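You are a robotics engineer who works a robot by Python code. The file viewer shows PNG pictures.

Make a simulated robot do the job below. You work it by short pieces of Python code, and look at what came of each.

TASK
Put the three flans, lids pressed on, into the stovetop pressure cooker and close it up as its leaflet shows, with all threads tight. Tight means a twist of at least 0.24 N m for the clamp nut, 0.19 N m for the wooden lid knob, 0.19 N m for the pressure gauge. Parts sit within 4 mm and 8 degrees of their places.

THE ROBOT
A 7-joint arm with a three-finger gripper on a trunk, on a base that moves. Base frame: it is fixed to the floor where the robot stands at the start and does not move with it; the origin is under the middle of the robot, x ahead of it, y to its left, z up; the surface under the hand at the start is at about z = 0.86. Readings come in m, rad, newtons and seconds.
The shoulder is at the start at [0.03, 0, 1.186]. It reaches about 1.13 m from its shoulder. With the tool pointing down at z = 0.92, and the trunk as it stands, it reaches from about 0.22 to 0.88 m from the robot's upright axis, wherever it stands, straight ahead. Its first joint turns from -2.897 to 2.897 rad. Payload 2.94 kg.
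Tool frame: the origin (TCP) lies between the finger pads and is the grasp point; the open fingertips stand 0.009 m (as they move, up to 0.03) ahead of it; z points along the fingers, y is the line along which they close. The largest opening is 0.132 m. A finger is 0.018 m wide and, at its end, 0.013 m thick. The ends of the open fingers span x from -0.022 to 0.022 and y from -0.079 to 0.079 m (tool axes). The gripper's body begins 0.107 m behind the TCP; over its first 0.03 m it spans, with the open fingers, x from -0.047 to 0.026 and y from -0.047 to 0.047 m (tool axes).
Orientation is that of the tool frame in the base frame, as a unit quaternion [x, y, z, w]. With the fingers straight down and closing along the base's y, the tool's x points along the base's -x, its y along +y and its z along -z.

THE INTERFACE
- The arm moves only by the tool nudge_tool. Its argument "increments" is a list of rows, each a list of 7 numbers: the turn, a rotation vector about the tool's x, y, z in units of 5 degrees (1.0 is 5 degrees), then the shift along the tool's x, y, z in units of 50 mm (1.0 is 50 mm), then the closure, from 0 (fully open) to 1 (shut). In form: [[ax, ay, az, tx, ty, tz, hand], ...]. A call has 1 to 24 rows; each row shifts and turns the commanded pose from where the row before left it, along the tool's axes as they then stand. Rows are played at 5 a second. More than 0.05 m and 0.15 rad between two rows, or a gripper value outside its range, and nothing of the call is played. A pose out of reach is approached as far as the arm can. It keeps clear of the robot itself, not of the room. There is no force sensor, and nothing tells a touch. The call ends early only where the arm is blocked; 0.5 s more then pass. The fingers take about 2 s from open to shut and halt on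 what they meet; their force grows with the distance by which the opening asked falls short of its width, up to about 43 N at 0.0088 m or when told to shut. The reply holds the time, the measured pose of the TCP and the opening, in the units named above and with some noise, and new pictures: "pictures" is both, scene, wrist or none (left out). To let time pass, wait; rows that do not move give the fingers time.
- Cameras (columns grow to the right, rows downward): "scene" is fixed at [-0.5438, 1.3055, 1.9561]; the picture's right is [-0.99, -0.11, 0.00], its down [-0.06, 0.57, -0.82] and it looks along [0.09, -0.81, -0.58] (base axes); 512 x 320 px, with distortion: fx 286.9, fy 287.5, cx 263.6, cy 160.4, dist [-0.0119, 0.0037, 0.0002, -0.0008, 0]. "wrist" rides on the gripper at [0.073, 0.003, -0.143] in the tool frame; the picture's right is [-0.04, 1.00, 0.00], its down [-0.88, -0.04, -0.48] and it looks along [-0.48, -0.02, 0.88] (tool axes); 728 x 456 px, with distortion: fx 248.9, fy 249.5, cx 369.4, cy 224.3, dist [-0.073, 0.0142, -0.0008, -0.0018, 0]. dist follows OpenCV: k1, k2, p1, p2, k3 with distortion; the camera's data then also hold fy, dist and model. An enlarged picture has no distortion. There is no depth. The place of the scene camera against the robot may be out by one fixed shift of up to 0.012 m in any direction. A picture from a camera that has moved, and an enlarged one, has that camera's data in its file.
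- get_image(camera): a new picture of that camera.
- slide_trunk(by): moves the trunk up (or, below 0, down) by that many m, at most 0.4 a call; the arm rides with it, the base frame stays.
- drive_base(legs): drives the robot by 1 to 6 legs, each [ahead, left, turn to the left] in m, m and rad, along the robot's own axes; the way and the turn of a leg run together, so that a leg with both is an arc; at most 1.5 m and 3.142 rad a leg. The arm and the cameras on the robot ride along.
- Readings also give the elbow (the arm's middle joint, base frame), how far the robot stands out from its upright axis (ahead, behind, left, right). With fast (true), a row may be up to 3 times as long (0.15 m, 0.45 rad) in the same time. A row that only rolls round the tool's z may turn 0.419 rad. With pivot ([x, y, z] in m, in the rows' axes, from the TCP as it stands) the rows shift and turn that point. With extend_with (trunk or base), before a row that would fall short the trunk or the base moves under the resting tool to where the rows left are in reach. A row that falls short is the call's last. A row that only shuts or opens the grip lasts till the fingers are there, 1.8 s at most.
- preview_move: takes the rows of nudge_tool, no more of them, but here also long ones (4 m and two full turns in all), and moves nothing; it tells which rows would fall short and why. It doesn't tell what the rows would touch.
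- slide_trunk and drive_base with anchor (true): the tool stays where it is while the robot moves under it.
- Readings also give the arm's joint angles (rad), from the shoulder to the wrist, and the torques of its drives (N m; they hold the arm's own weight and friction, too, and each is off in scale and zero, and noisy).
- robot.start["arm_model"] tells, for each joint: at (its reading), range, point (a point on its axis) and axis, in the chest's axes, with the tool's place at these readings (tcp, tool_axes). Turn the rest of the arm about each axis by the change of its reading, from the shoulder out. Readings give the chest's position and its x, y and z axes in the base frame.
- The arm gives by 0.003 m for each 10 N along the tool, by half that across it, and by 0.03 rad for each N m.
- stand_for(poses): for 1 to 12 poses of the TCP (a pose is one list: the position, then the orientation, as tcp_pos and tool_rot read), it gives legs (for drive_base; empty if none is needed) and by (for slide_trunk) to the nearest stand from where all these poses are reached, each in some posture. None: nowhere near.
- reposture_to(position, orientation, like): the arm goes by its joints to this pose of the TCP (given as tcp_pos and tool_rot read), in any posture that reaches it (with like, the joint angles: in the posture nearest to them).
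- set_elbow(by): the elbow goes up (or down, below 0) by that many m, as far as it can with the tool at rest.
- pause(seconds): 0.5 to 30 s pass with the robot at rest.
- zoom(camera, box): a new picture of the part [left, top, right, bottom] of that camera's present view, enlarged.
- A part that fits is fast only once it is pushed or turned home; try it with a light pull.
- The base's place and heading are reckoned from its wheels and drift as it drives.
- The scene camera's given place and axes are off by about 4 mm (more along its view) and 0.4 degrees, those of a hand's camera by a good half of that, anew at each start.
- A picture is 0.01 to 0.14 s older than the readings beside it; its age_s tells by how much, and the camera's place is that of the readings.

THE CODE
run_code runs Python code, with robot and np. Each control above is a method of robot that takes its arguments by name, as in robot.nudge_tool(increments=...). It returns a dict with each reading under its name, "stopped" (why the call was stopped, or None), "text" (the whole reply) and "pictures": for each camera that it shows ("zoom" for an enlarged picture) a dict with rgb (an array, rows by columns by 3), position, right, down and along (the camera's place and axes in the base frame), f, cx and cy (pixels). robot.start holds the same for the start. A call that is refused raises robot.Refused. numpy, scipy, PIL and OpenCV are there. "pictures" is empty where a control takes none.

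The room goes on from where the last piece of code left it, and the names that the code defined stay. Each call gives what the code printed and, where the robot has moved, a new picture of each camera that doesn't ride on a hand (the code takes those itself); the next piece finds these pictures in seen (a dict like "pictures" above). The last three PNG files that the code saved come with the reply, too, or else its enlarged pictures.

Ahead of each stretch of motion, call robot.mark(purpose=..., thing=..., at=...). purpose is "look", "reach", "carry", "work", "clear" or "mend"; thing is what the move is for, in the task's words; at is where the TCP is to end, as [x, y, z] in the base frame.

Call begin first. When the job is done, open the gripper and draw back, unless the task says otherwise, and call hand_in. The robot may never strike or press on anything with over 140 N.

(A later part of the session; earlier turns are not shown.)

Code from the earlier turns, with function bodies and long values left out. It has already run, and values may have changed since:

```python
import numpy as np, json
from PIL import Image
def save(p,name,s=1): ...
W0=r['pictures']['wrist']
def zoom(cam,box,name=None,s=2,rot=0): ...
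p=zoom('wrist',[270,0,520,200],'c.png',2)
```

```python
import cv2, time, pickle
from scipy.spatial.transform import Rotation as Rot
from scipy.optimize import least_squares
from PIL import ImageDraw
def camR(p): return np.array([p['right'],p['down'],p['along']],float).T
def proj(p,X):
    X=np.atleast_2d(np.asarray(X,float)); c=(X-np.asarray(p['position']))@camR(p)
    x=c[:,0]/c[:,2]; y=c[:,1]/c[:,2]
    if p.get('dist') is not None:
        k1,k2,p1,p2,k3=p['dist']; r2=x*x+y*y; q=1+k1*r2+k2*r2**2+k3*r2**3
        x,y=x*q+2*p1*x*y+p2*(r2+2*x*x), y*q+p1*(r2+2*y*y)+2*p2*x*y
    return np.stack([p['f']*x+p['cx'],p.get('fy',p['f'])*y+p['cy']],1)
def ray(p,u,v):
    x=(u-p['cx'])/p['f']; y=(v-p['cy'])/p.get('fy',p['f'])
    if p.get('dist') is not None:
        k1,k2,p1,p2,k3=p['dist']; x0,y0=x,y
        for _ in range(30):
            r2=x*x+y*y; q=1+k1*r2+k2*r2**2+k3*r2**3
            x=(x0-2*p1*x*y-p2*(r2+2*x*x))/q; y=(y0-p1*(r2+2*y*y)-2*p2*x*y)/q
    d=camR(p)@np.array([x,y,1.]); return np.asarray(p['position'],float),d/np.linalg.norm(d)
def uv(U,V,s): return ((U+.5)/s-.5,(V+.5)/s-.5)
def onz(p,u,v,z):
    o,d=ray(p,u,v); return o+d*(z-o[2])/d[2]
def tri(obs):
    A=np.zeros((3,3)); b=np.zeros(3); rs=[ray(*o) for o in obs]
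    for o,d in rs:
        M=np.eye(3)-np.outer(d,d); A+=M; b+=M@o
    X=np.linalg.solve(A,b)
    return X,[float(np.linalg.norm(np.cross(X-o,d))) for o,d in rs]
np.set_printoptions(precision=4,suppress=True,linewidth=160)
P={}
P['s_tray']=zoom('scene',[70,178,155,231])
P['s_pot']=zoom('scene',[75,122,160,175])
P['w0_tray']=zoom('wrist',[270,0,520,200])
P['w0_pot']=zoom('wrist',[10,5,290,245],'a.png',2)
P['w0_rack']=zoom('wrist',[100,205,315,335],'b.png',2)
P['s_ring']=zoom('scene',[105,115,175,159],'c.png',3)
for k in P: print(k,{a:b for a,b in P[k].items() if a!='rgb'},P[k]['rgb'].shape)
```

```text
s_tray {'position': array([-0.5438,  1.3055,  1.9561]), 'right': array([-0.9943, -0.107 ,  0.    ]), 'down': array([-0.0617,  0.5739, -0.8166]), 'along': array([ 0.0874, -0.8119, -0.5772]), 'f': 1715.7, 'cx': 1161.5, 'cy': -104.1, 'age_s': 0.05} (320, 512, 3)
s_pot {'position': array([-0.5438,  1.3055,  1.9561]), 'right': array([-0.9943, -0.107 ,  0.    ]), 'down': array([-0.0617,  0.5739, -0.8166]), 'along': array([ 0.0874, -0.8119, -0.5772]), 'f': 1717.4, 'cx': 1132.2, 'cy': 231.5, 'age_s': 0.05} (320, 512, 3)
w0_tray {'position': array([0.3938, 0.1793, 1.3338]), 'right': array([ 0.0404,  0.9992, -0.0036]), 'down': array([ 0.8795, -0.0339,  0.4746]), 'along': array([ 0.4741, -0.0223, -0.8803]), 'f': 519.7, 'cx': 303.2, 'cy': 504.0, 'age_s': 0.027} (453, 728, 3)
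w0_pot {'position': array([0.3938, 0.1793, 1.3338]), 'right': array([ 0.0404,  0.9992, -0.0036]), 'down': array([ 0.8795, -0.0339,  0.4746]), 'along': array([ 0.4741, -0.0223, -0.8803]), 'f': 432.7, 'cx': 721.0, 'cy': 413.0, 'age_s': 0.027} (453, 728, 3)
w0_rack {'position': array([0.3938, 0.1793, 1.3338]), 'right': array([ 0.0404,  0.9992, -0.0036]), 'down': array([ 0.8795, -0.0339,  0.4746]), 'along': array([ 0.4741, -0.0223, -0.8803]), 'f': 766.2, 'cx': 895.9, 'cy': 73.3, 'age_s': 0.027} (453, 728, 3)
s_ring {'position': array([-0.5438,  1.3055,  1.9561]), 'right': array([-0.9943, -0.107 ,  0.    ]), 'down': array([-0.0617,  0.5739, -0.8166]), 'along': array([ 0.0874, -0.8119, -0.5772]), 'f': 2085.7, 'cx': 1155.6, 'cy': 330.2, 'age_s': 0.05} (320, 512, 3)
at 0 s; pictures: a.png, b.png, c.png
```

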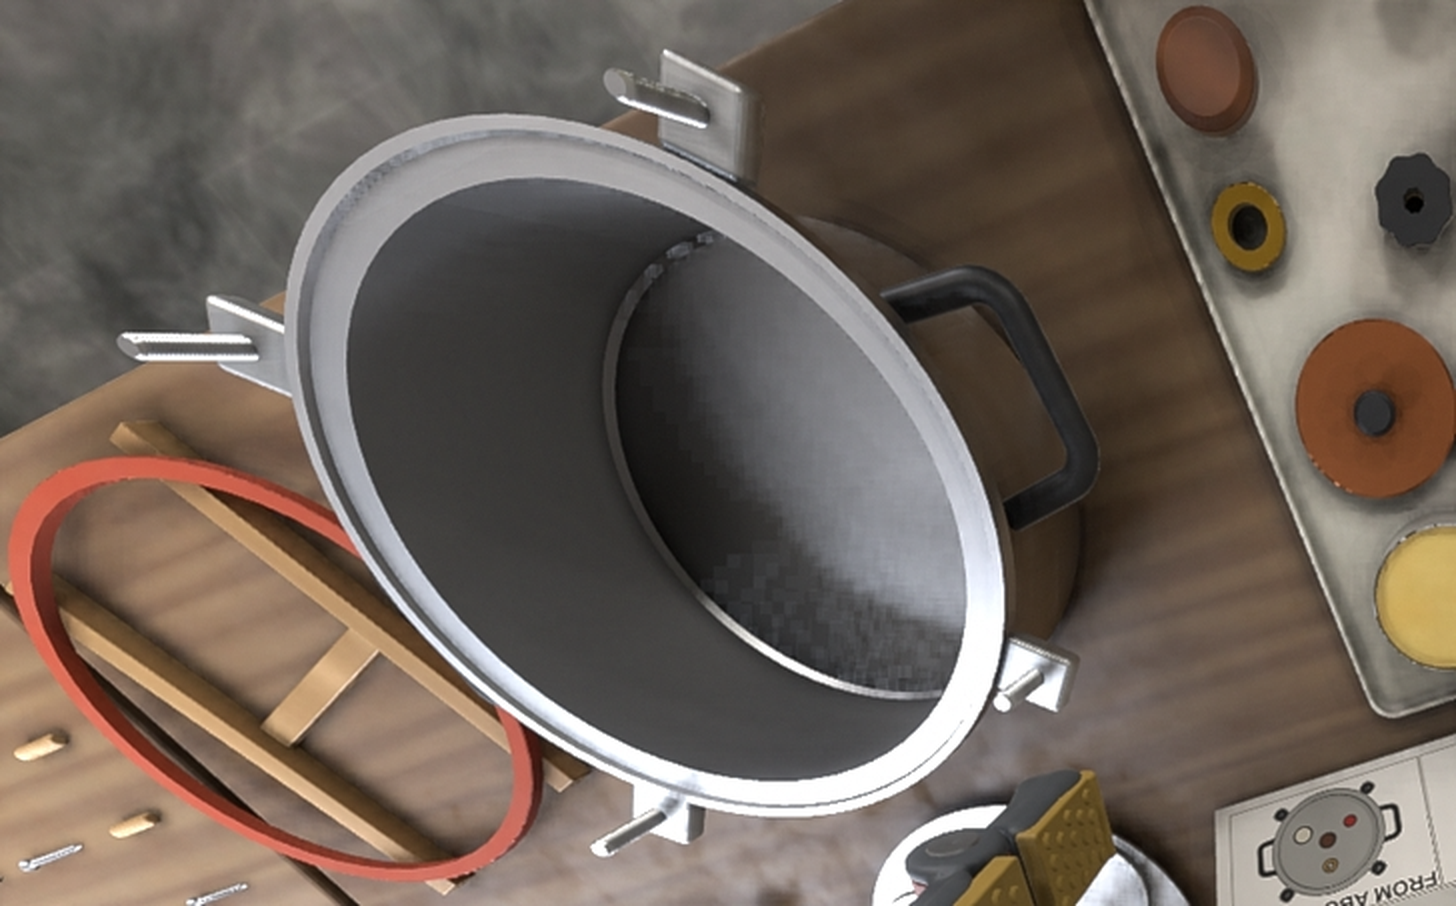

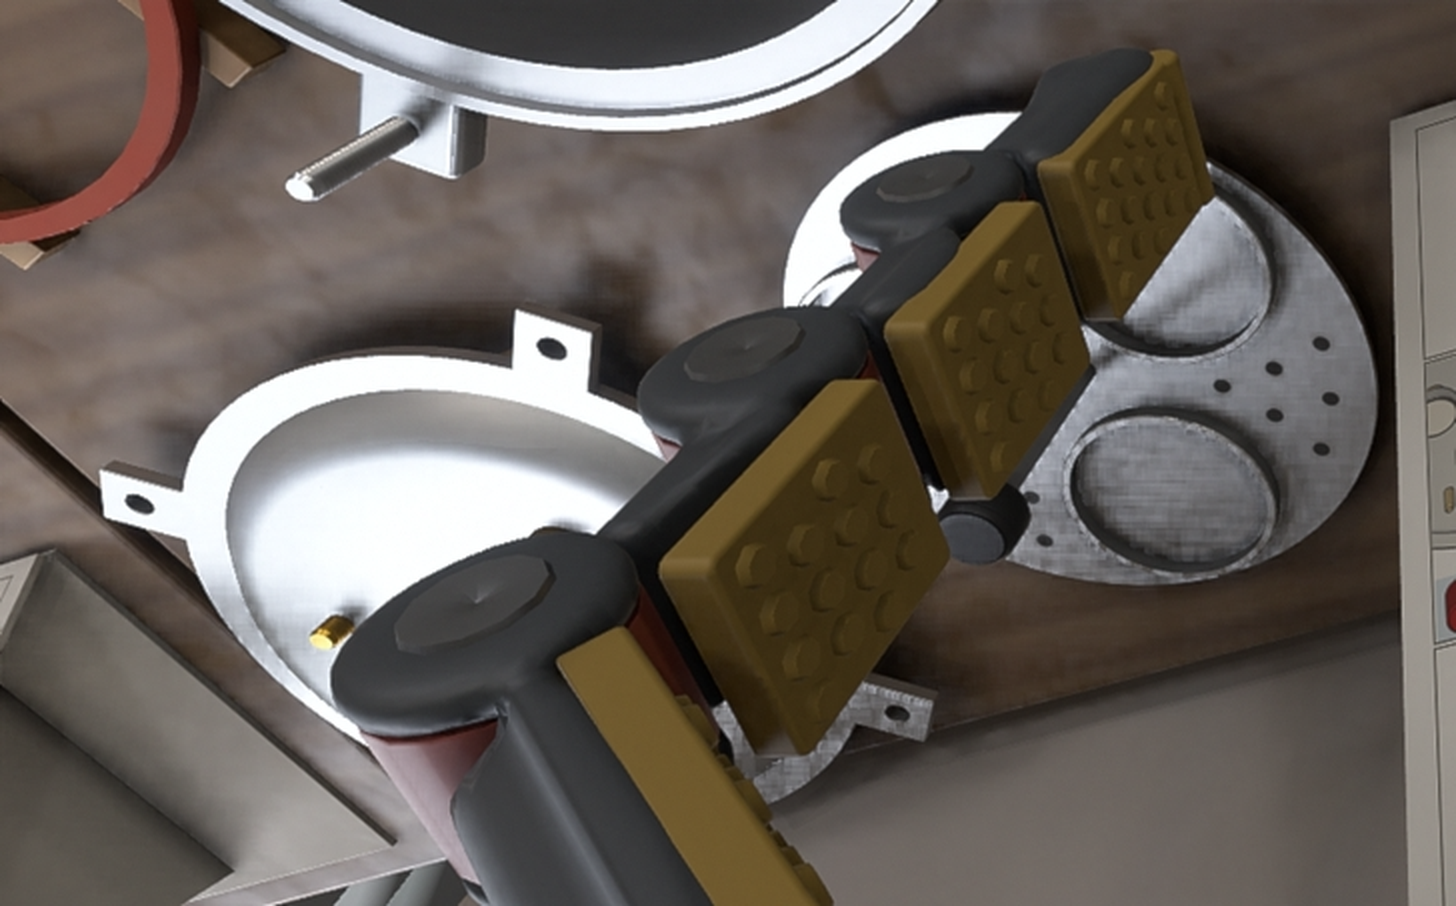

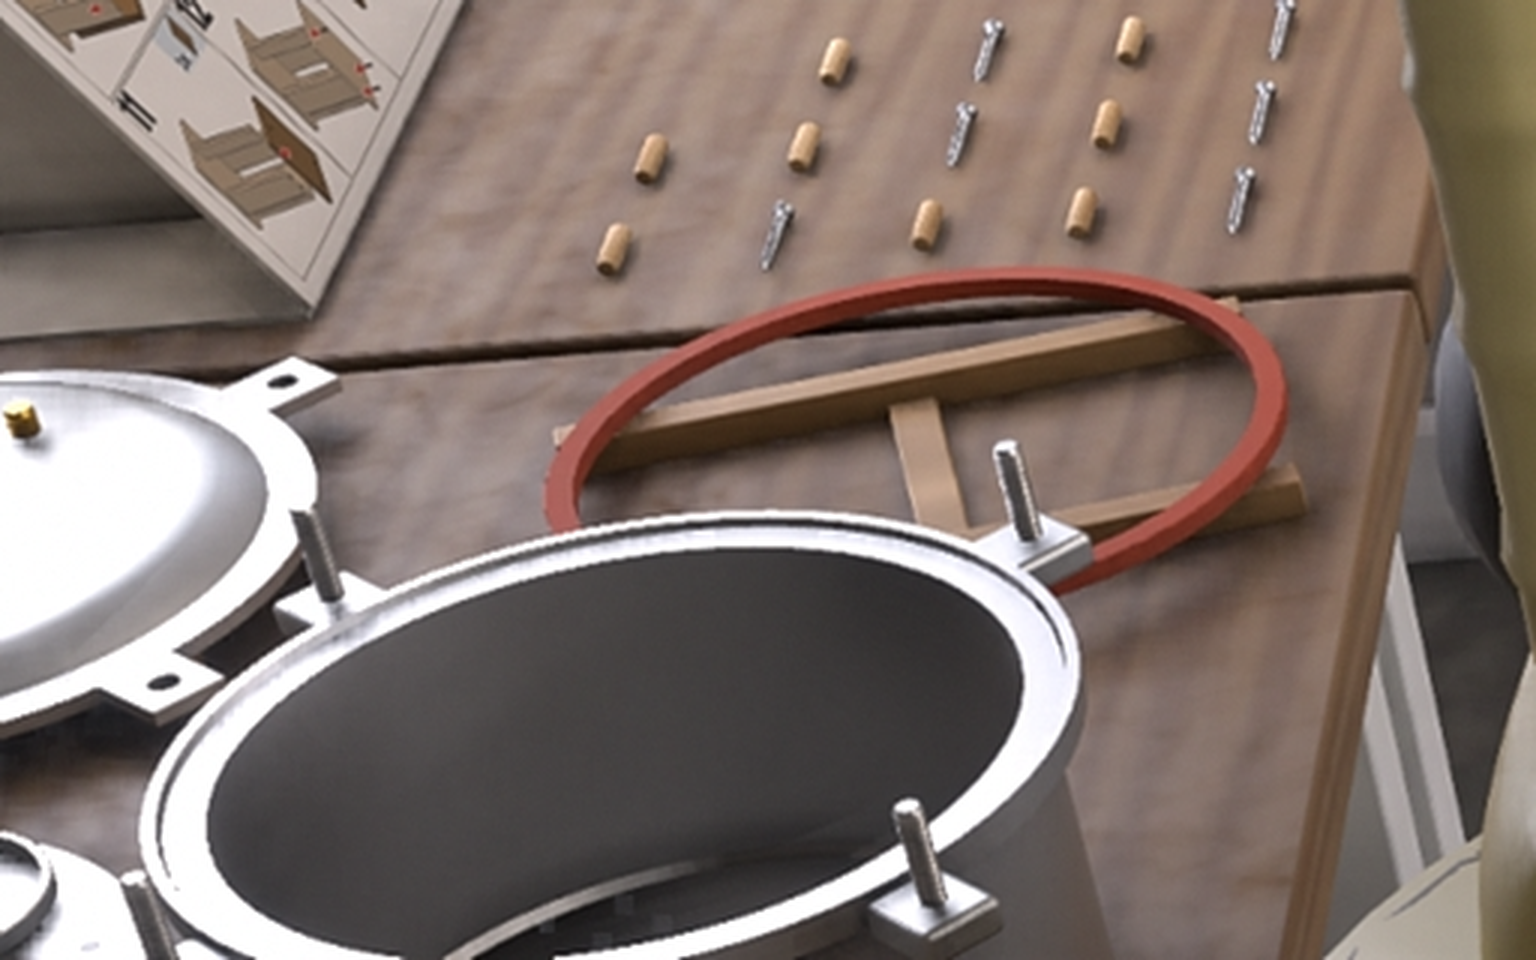

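```python
C={
'A_top':('s_pot',1289,545,'w0_pot',617,83),'A_bot':('s_pot',1309,620,'w0_pot',700,116),
'B_top':('s_pot',1370,249,'w0_pot',127,346),'B_bot':('s_pot',1388,318,'w0_pot',250,348),
'C_top':('s_pot',790,303,'w0_pot',600,849),'C_bot':('s_pot',815,371,'w0_pot',680,806),
'D_top':('s_pot',653,603,'w0_pot',1003,703),'D_bot':('s_pot',680,680,'w0_pot',1035,678),
'rackknob':('s_pot',267,523,'w0_rack',973,539),'gstud':('s_pot',558,215,'w0_rack',322,637),
'ear1':('s_pot',677,441,'w0_rack',551,348),'ear2':('s_pot',776,192,'w0_rack',139,503),
'l1':('s_tray',883,189,'w0_tray',523,513),'l2':('s_tray',495,422,'w0_tray',814,659),'l3':('s_tray',726,626,'w0_tray',1035,315),
'pin':('s_tray',670,480,'w0_tray',868,477),'reg':('s_tray',1102,304,'w0_tray',677,138),
'n1':('s_tray',1088,261,'w0_tray',572,258),'n4':('s_tray',954,677,'w0_tray',1094,42),
'gauge':('s_tray',1062,464,'w0_tray',871,57),'wood':('s_tray',1325,70,'w0_tray',318,92),'r1':('s_tray',1193,131,'w0_tray',372,288),
'f1':('s_tray',560,182,'w0_tray',611,733),'f2':('s_tray',840,376,'w0_tray',810,331),'f3':('s_tray',357,609,'w0_tray',1081,581)}
T0={}
for k,(a,U,V,b,U2,V2) in C.items():
    X,e=tri([(P[a],*uv(U,V,3)),(P[b],*uv(U2,V2,2))]); T0[k]=X
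    print(k,X,np.round(e,4))
print(np.linalg.norm(T0['A_top']-T0['C_top']),np.linalg.norm(T0['B_top']-T0['D_top']),np.linalg.norm(T0['A_top']-T0['B_top']),np.linalg.norm(T0['C_top']-T0['B_top']),np.linalg.norm(T0['ear1']-T0['ear2']))
```

```text
A_top [ 0.3141 -0.0596  1.0002] [0.006 0.006]
A_bot [ 0.3154 -0.0607  0.9681] [0.0055 0.0055]
B_top [ 0.3733 -0.2534  1.0012] [0.0073 0.0073]
B_bot [ 0.3736 -0.2535  0.9697] [0.0058 0.0058]
C_top [ 0.5788 -0.2134  0.986 ] [0.0059 0.0059]
C_bot [ 0.5675 -0.1933  0.9653] [0.0013 0.0013]
D_top [ 0.5142 -0.0084  0.9919] [0.0027 0.0027]
D_bot [ 0.5139 -0.0076  0.9612] [0.0029 0.0029]
rackknob [ 0.7502 -0.1206  0.9326] [0.0023 0.0023]
gstud [ 0.8758 -0.484   0.8465] [0.0026 0.0026]
ear1 [ 0.7286 -0.319   0.8454] [0.0027 0.0027]
ear2 [ 0.7986 -0.5217  0.844 ] [0.0046 0.0046]
l1 [0.4177 0.1452 0.8728] [0.0031 0.0031]
l2 [0.4776 0.2634 0.8747] [0.0019 0.0019]
l3 [0.3593 0.338  0.8771] [0.0027 0.0027]
pin [0.41   0.2813 0.8753] [0.0027 0.0027]
reg [0.3067 0.2074 0.891 ] [0.0039 0.0039]
n1 [0.3355 0.1701 0.8728] [0.0038 0.0038]
n4 [0.2843 0.3473 0.8753] [0.004 0.004]
gauge [0.2878 0.2713 0.8864] [0.0041 0.0041]
wood [0.2902 0.0904 0.8906] [0.0044 0.0044]
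r1 [0.3403 0.0948 0.8632] [0.004 0.004]
f1 [0.5014 0.1767 0.894 ] [0.0026 0.0026]
f2 [0.3635 0.2535 0.8973] [0.0041 0.0041]
f3 [0.4491 0.3622 0.8979] [0.0028 0.0028]
0.3065021809969874 0.2828585800681269 0.20267197259768932 0.20992695992444685 0.21436778918162958
at 0 s; pictures: none, as the robot has not moved
```

```python
for i in range(5):
    r=robot.get_image(camera='wrist'); p=r['pictures']['wrist']
    print([k for k in r.keys()] if i==0 else '',p['position'],p['right'],p['down'],r.get('tcp_pos'),r.get('tool_rot'),r.get('opening'))
print(r['text'])
P['s_all']=zoom('scene',[0,90,260,320],'a.png',3)
P['s_hand']=zoom('scene',[40,95,125,165],'b.png',3)
P['w0_fing']=zoom('wrist',[440,160,640,360],'c.png',2)
```

```text
['stopped', 'text', 'taken', 'pictures'] [0.3938 0.1793 1.3338] [ 0.0404  0.9992 -0.0036] [ 0.8795 -0.0339  0.4746] None None None
 [0.3938 0.1793 1.3338] [ 0.0404  0.9992 -0.0036] [ 0.8795 -0.0339  0.4746] None None None
 [0.3938 0.1793 1.3338] [ 0.0404  0.9992 -0.0036] [ 0.8795 -0.0339  0.4746] None None None
 [0.3938 0.1793 1.3338] [ 0.0404  0.9992 -0.0036] [ 0.8795 -0.0339  0.4746] None None None
 [0.3938 0.1793 1.3338] [ 0.0404  0.9992 -0.0036] [ 0.8795 -0.0339  0.4746] None None None
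taken
at 0 s; pictures: a.png, b.png, c.png
```

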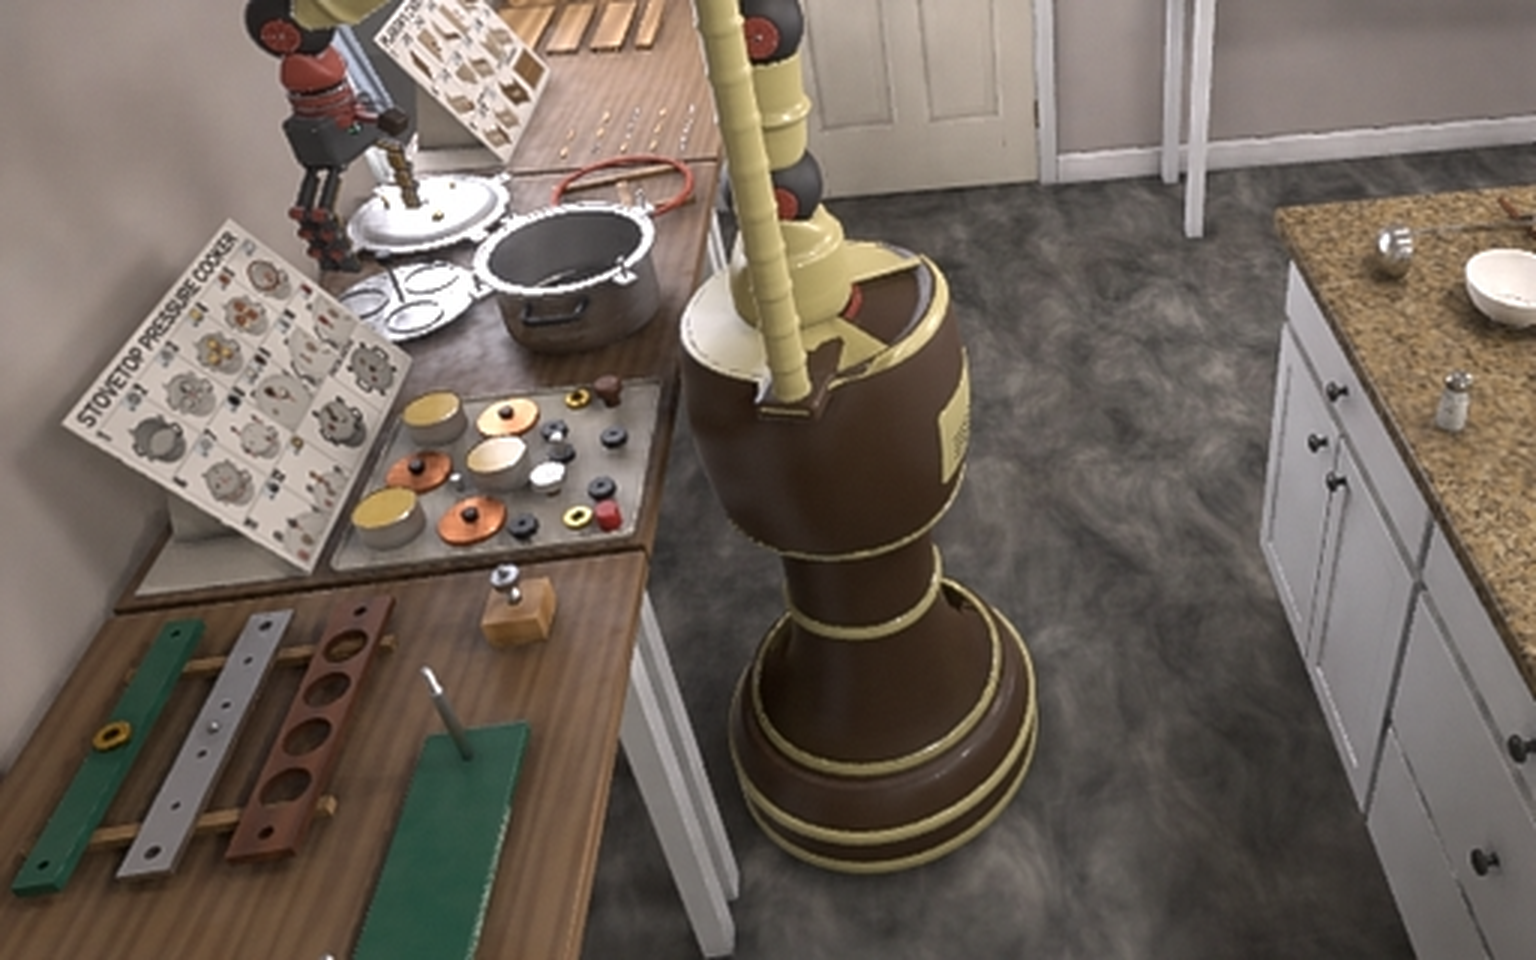

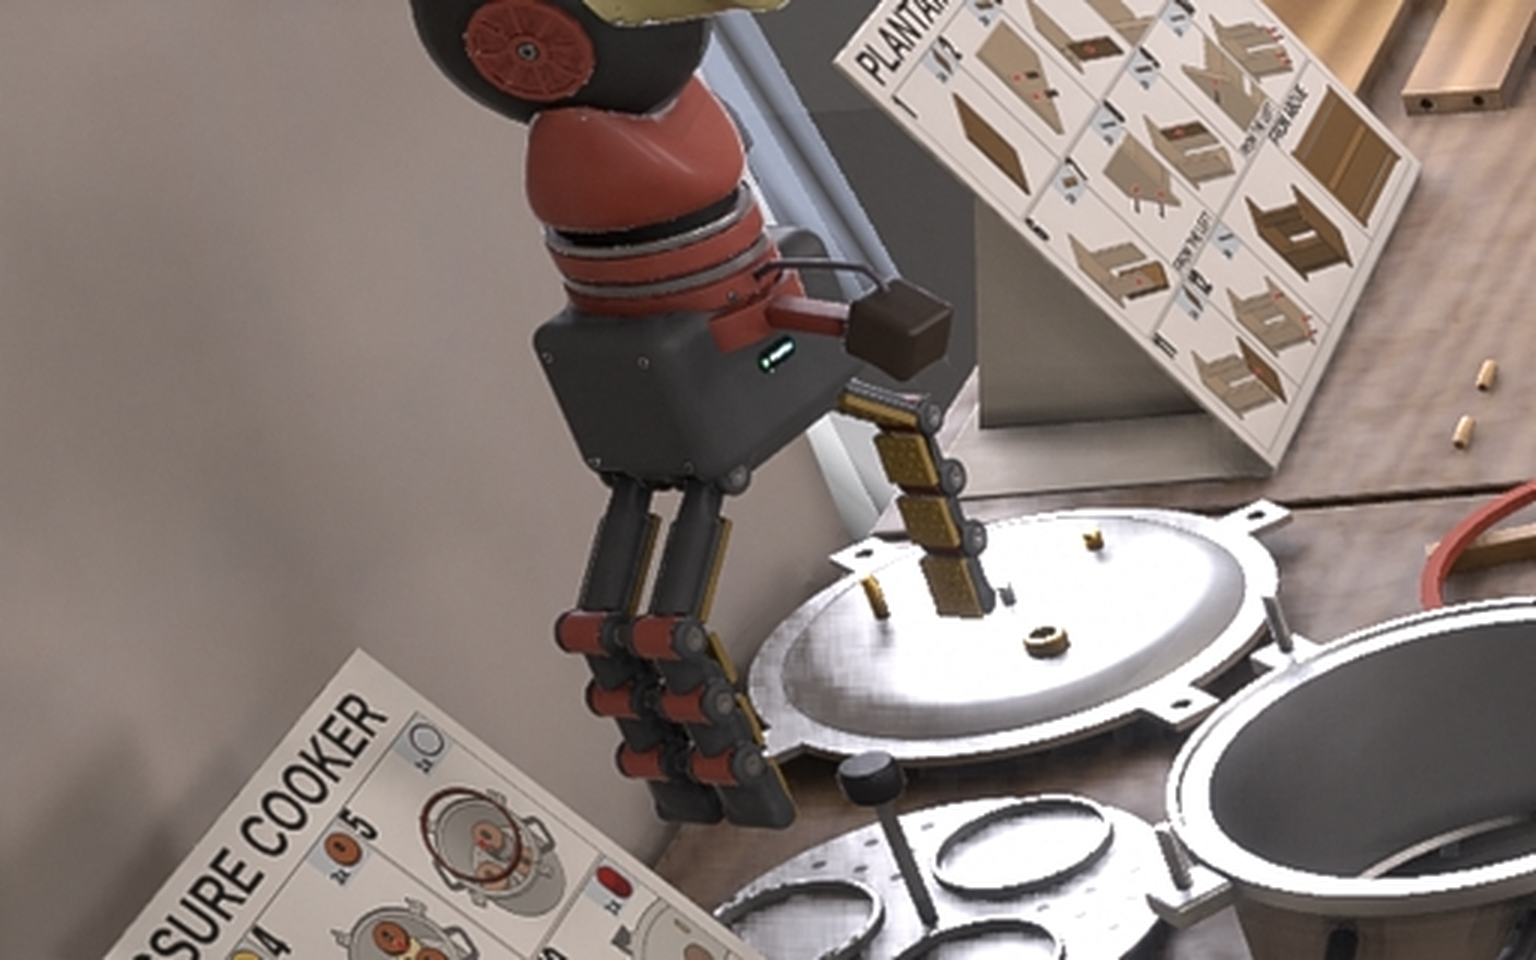

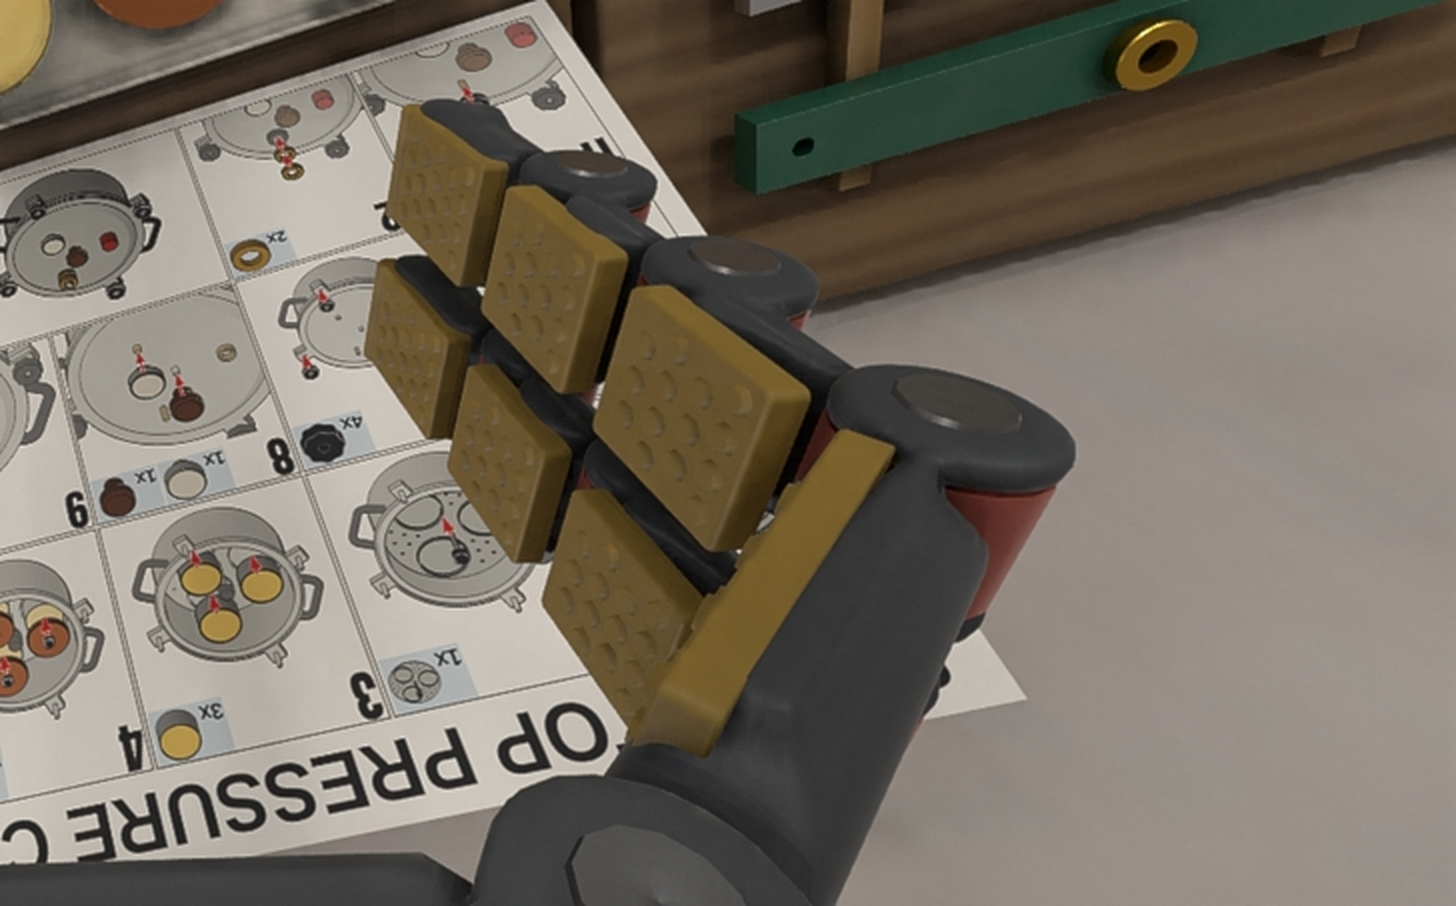

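```python
def corr(p,d):
    q=dict(p); R=Rot.from_rotvec(d[:3]).as_matrix()@camR(p)
    q['right'],q['down'],q['along']=R.T; q['position']=np.asarray(p['position'])+d[3:6]; return q
keys=[k for k in C if k not in('C_top','C_bot')]
def res(d):
    out=[]; X={}
    for k in keys:
        a,U,V,b,U2,V2=C[k]
        X[k],e=tri([(corr(P[a],d),*uv(U,V,3)),(P[b],*uv(U2,V2,2))]); out.append(e[0]/0.0007)
    for g in (['A_top','B_top','D_top'],['A_bot','B_bot','D_bot'],['l1','l2','l3'],['f1','f2','f3'],['n1','n4'],['ear1','ear2']):
        z=np.array([X[k][2] for k in g]); out+=list((z-z.mean())/0.001)
    out+=list(d[:3]/0.007)+list(d[3:]/0.008)
    res.X=X
    return np.array(out)
s=least_squares(res,np.zeros(6)+1e-5,x_scale=0.001); dS=s.x; print(dS,s.cost); res(dS)
for k,v in res.X.items(): print(k,v)
sa=corr(P['s_all'],dS)
for n,(U,V) in dict(e1=(645,548),e2=(716,160),e3=(570,955),b1=(115,607)).items(): print(n,onz(sa,*uv(U,V,3),0.85))
for n,a,b in [('leaf_br',(412,357),(608,441)),('leaf_bl',(307,574),(1011,313)),('leaf_tl',(63,425),(1214,631))]:
    print(n,tri([(sa,*uv(*a,3)),(W0,*uv(*b,2))]))
print(onz(sa,*uv(229,219,3),1.07))
```

```text
[-0.0051  0.0016  0.0083 -0.0088 -0.0108  0.0046] 9.082757234780555
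A_top [ 0.3135 -0.0583  1.0109]
A_bot [ 0.3147 -0.0591  0.9795]
B_top [ 0.3725 -0.2506  1.0113]
B_bot [ 0.3726 -0.2496  0.981 ]
D_top [0.5057 0.0001 1.0109]
D_bot [ 0.506  -0.0001  0.98  ]
rackknob [ 0.7254 -0.0988  0.9617]
gstud [ 0.813  -0.4013  0.9095]
ear1 [ 0.7026 -0.2844  0.8817]
ear2 [ 0.7684 -0.4751  0.8818]
l1 [0.4146 0.1442 0.8866]
l2 [0.4738 0.2601 0.8869]
l3 [0.3577 0.3326 0.8872]
pin [0.4075 0.2772 0.8867]
reg [0.3059 0.204  0.9021]
n1 [0.3341 0.1677 0.8849]
n4 [0.2837 0.3414 0.8847]
gauge [0.2873 0.2666 0.8966]
wood [0.2896 0.0892 0.9025]
r1 [0.3388 0.0941 0.8763]
f1 [0.4964 0.1758 0.9082]
f2 [0.3618 0.2495 0.9085]
f3 [0.4463 0.3568 0.908 ]
e1 [0.1383 0.3324 0.85  ]
e2 [ 0.4357 -0.6446  0.85  ]
e3 [-0.0073  0.8122  0.85  ]
b1 [0.7185 0.4946 0.85  ]
leaf_br (array([0.628 , 0.0309, 0.8728]), [0.0008738459782147591, 0.000873845978214793])
leaf_bl (array([0.5104, 0.4333, 0.8659]), [0.0014096714000002522, 0.0014096714000002859])
leaf_tl (array([0.6515, 0.4764, 1.1251]), [0.00027754698760204413, 0.000277546987601784])
[ 0.8629 -0.009   1.07  ]
at 0 s; pictures: none, as the robot has not moved
```

```python
qd=[0,1,0,0]
poses=[[0.831,-0.347,0.93]+qd,[0.831,-0.347,1.08]+qd,[0.725,-0.1,1.12]+qd,[0.3135,-0.058,1.02]+qd,[0.446,0.357,0.9]+qd,[0.2,0.33,0.9]+qd,[0.44,-0.125,0.9]+qd]
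r=robot.stand_for(poses=poses); print(r['text'])
r=robot.preview_move(increments=[[0,0,6,1,0,0,0.5],[0,0,0,1,0,0,0.5]]); print(r)
```

```text
legs: [[0.075, -0.225, 0.0]]
by: 0.0
{'stopped': None, 'text': 'every row is in reach', 'every row is in reach': '', 'pictures': {}}
at 0 s; pictures: scene
```

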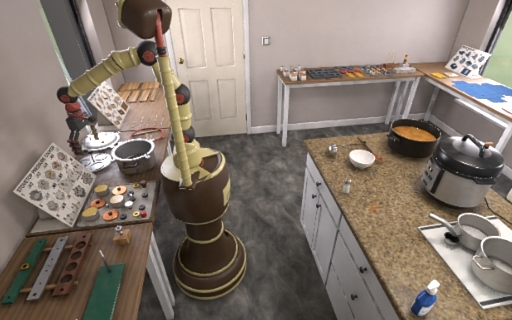

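```python
robot.mark(purpose='reach',thing='rack',at=[0.522,-0.018,1.19])
r=robot.drive_base(legs=[[0.055,-0.195,0]]); print(r['text']); last=r
W1=robot.get_image(camera='wrist')['pictures']['wrist']; save(W1,'w.png',2)
print(W1['position'],W1['right'],W1['down'])
```

```text
clock: 2.2
tcp_pos: [0.5225, -0.0168, 1.1911]
tool_rot: [0.0, 1.0, -0.001, -0.001]
opening: 0.1319
joint angles: [-0.38, -0.066, 0.319, 1.801, 0.0, 1.087, 0.382]
joint torques: [-0.07, -20.9, -24.12, -14.14, -0.03, -0.08, 0.01]
elbow: [0.1599, -0.1617, 1.6159]
trunk travel left (down, up): [-0.25, 0.29]
robot x, y, heading: [0.0593, -0.1931, -0.002]
stands out: [0.527, 0.292, 0.277, 0.27]
chest position: [0.0599, -0.1901, 1.1843]
chest axes: [[1.0, -0.0004, -0.0032], [0.0004, 1.0, -0.0018], [0.0032, 0.0018, 1.0]]
[ 0.4502 -0.0118  1.3337] [ 0.044   0.999  -0.0017] [ 0.8795 -0.0379  0.4743]
at 2 s; pictures: scene, w.png
```

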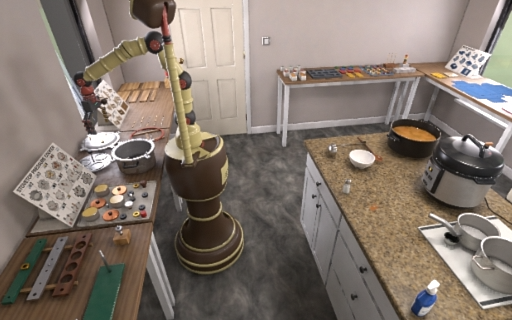

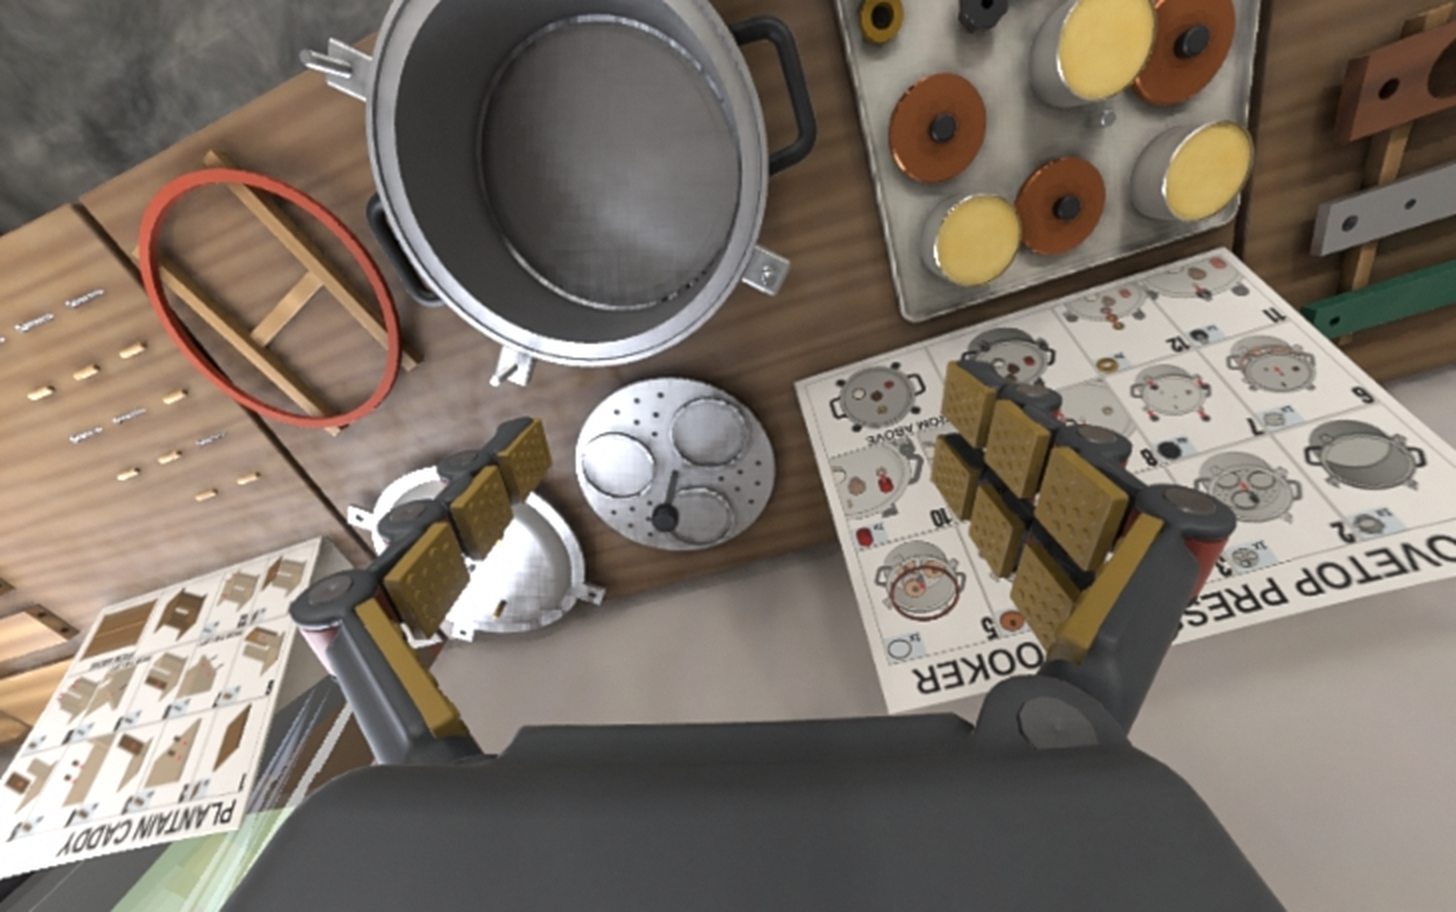

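```python
P['w1_rack']=zoom('wrist',[275,180,400,285],'a.png',2)
P['w1_pot']=zoom('wrist',[140,0,420,200],'b.png',2)
P['w1_gask']=zoom('wrist',[55,65,225,230])
P['w1_tray']=zoom('wrist',[420,0,640,165])
P['w1_leaf']=zoom('wrist',[560,160,720,275],'c.png',2,180)
```

```text
at 2 s; pictures: a.png, b.png, c.png
```

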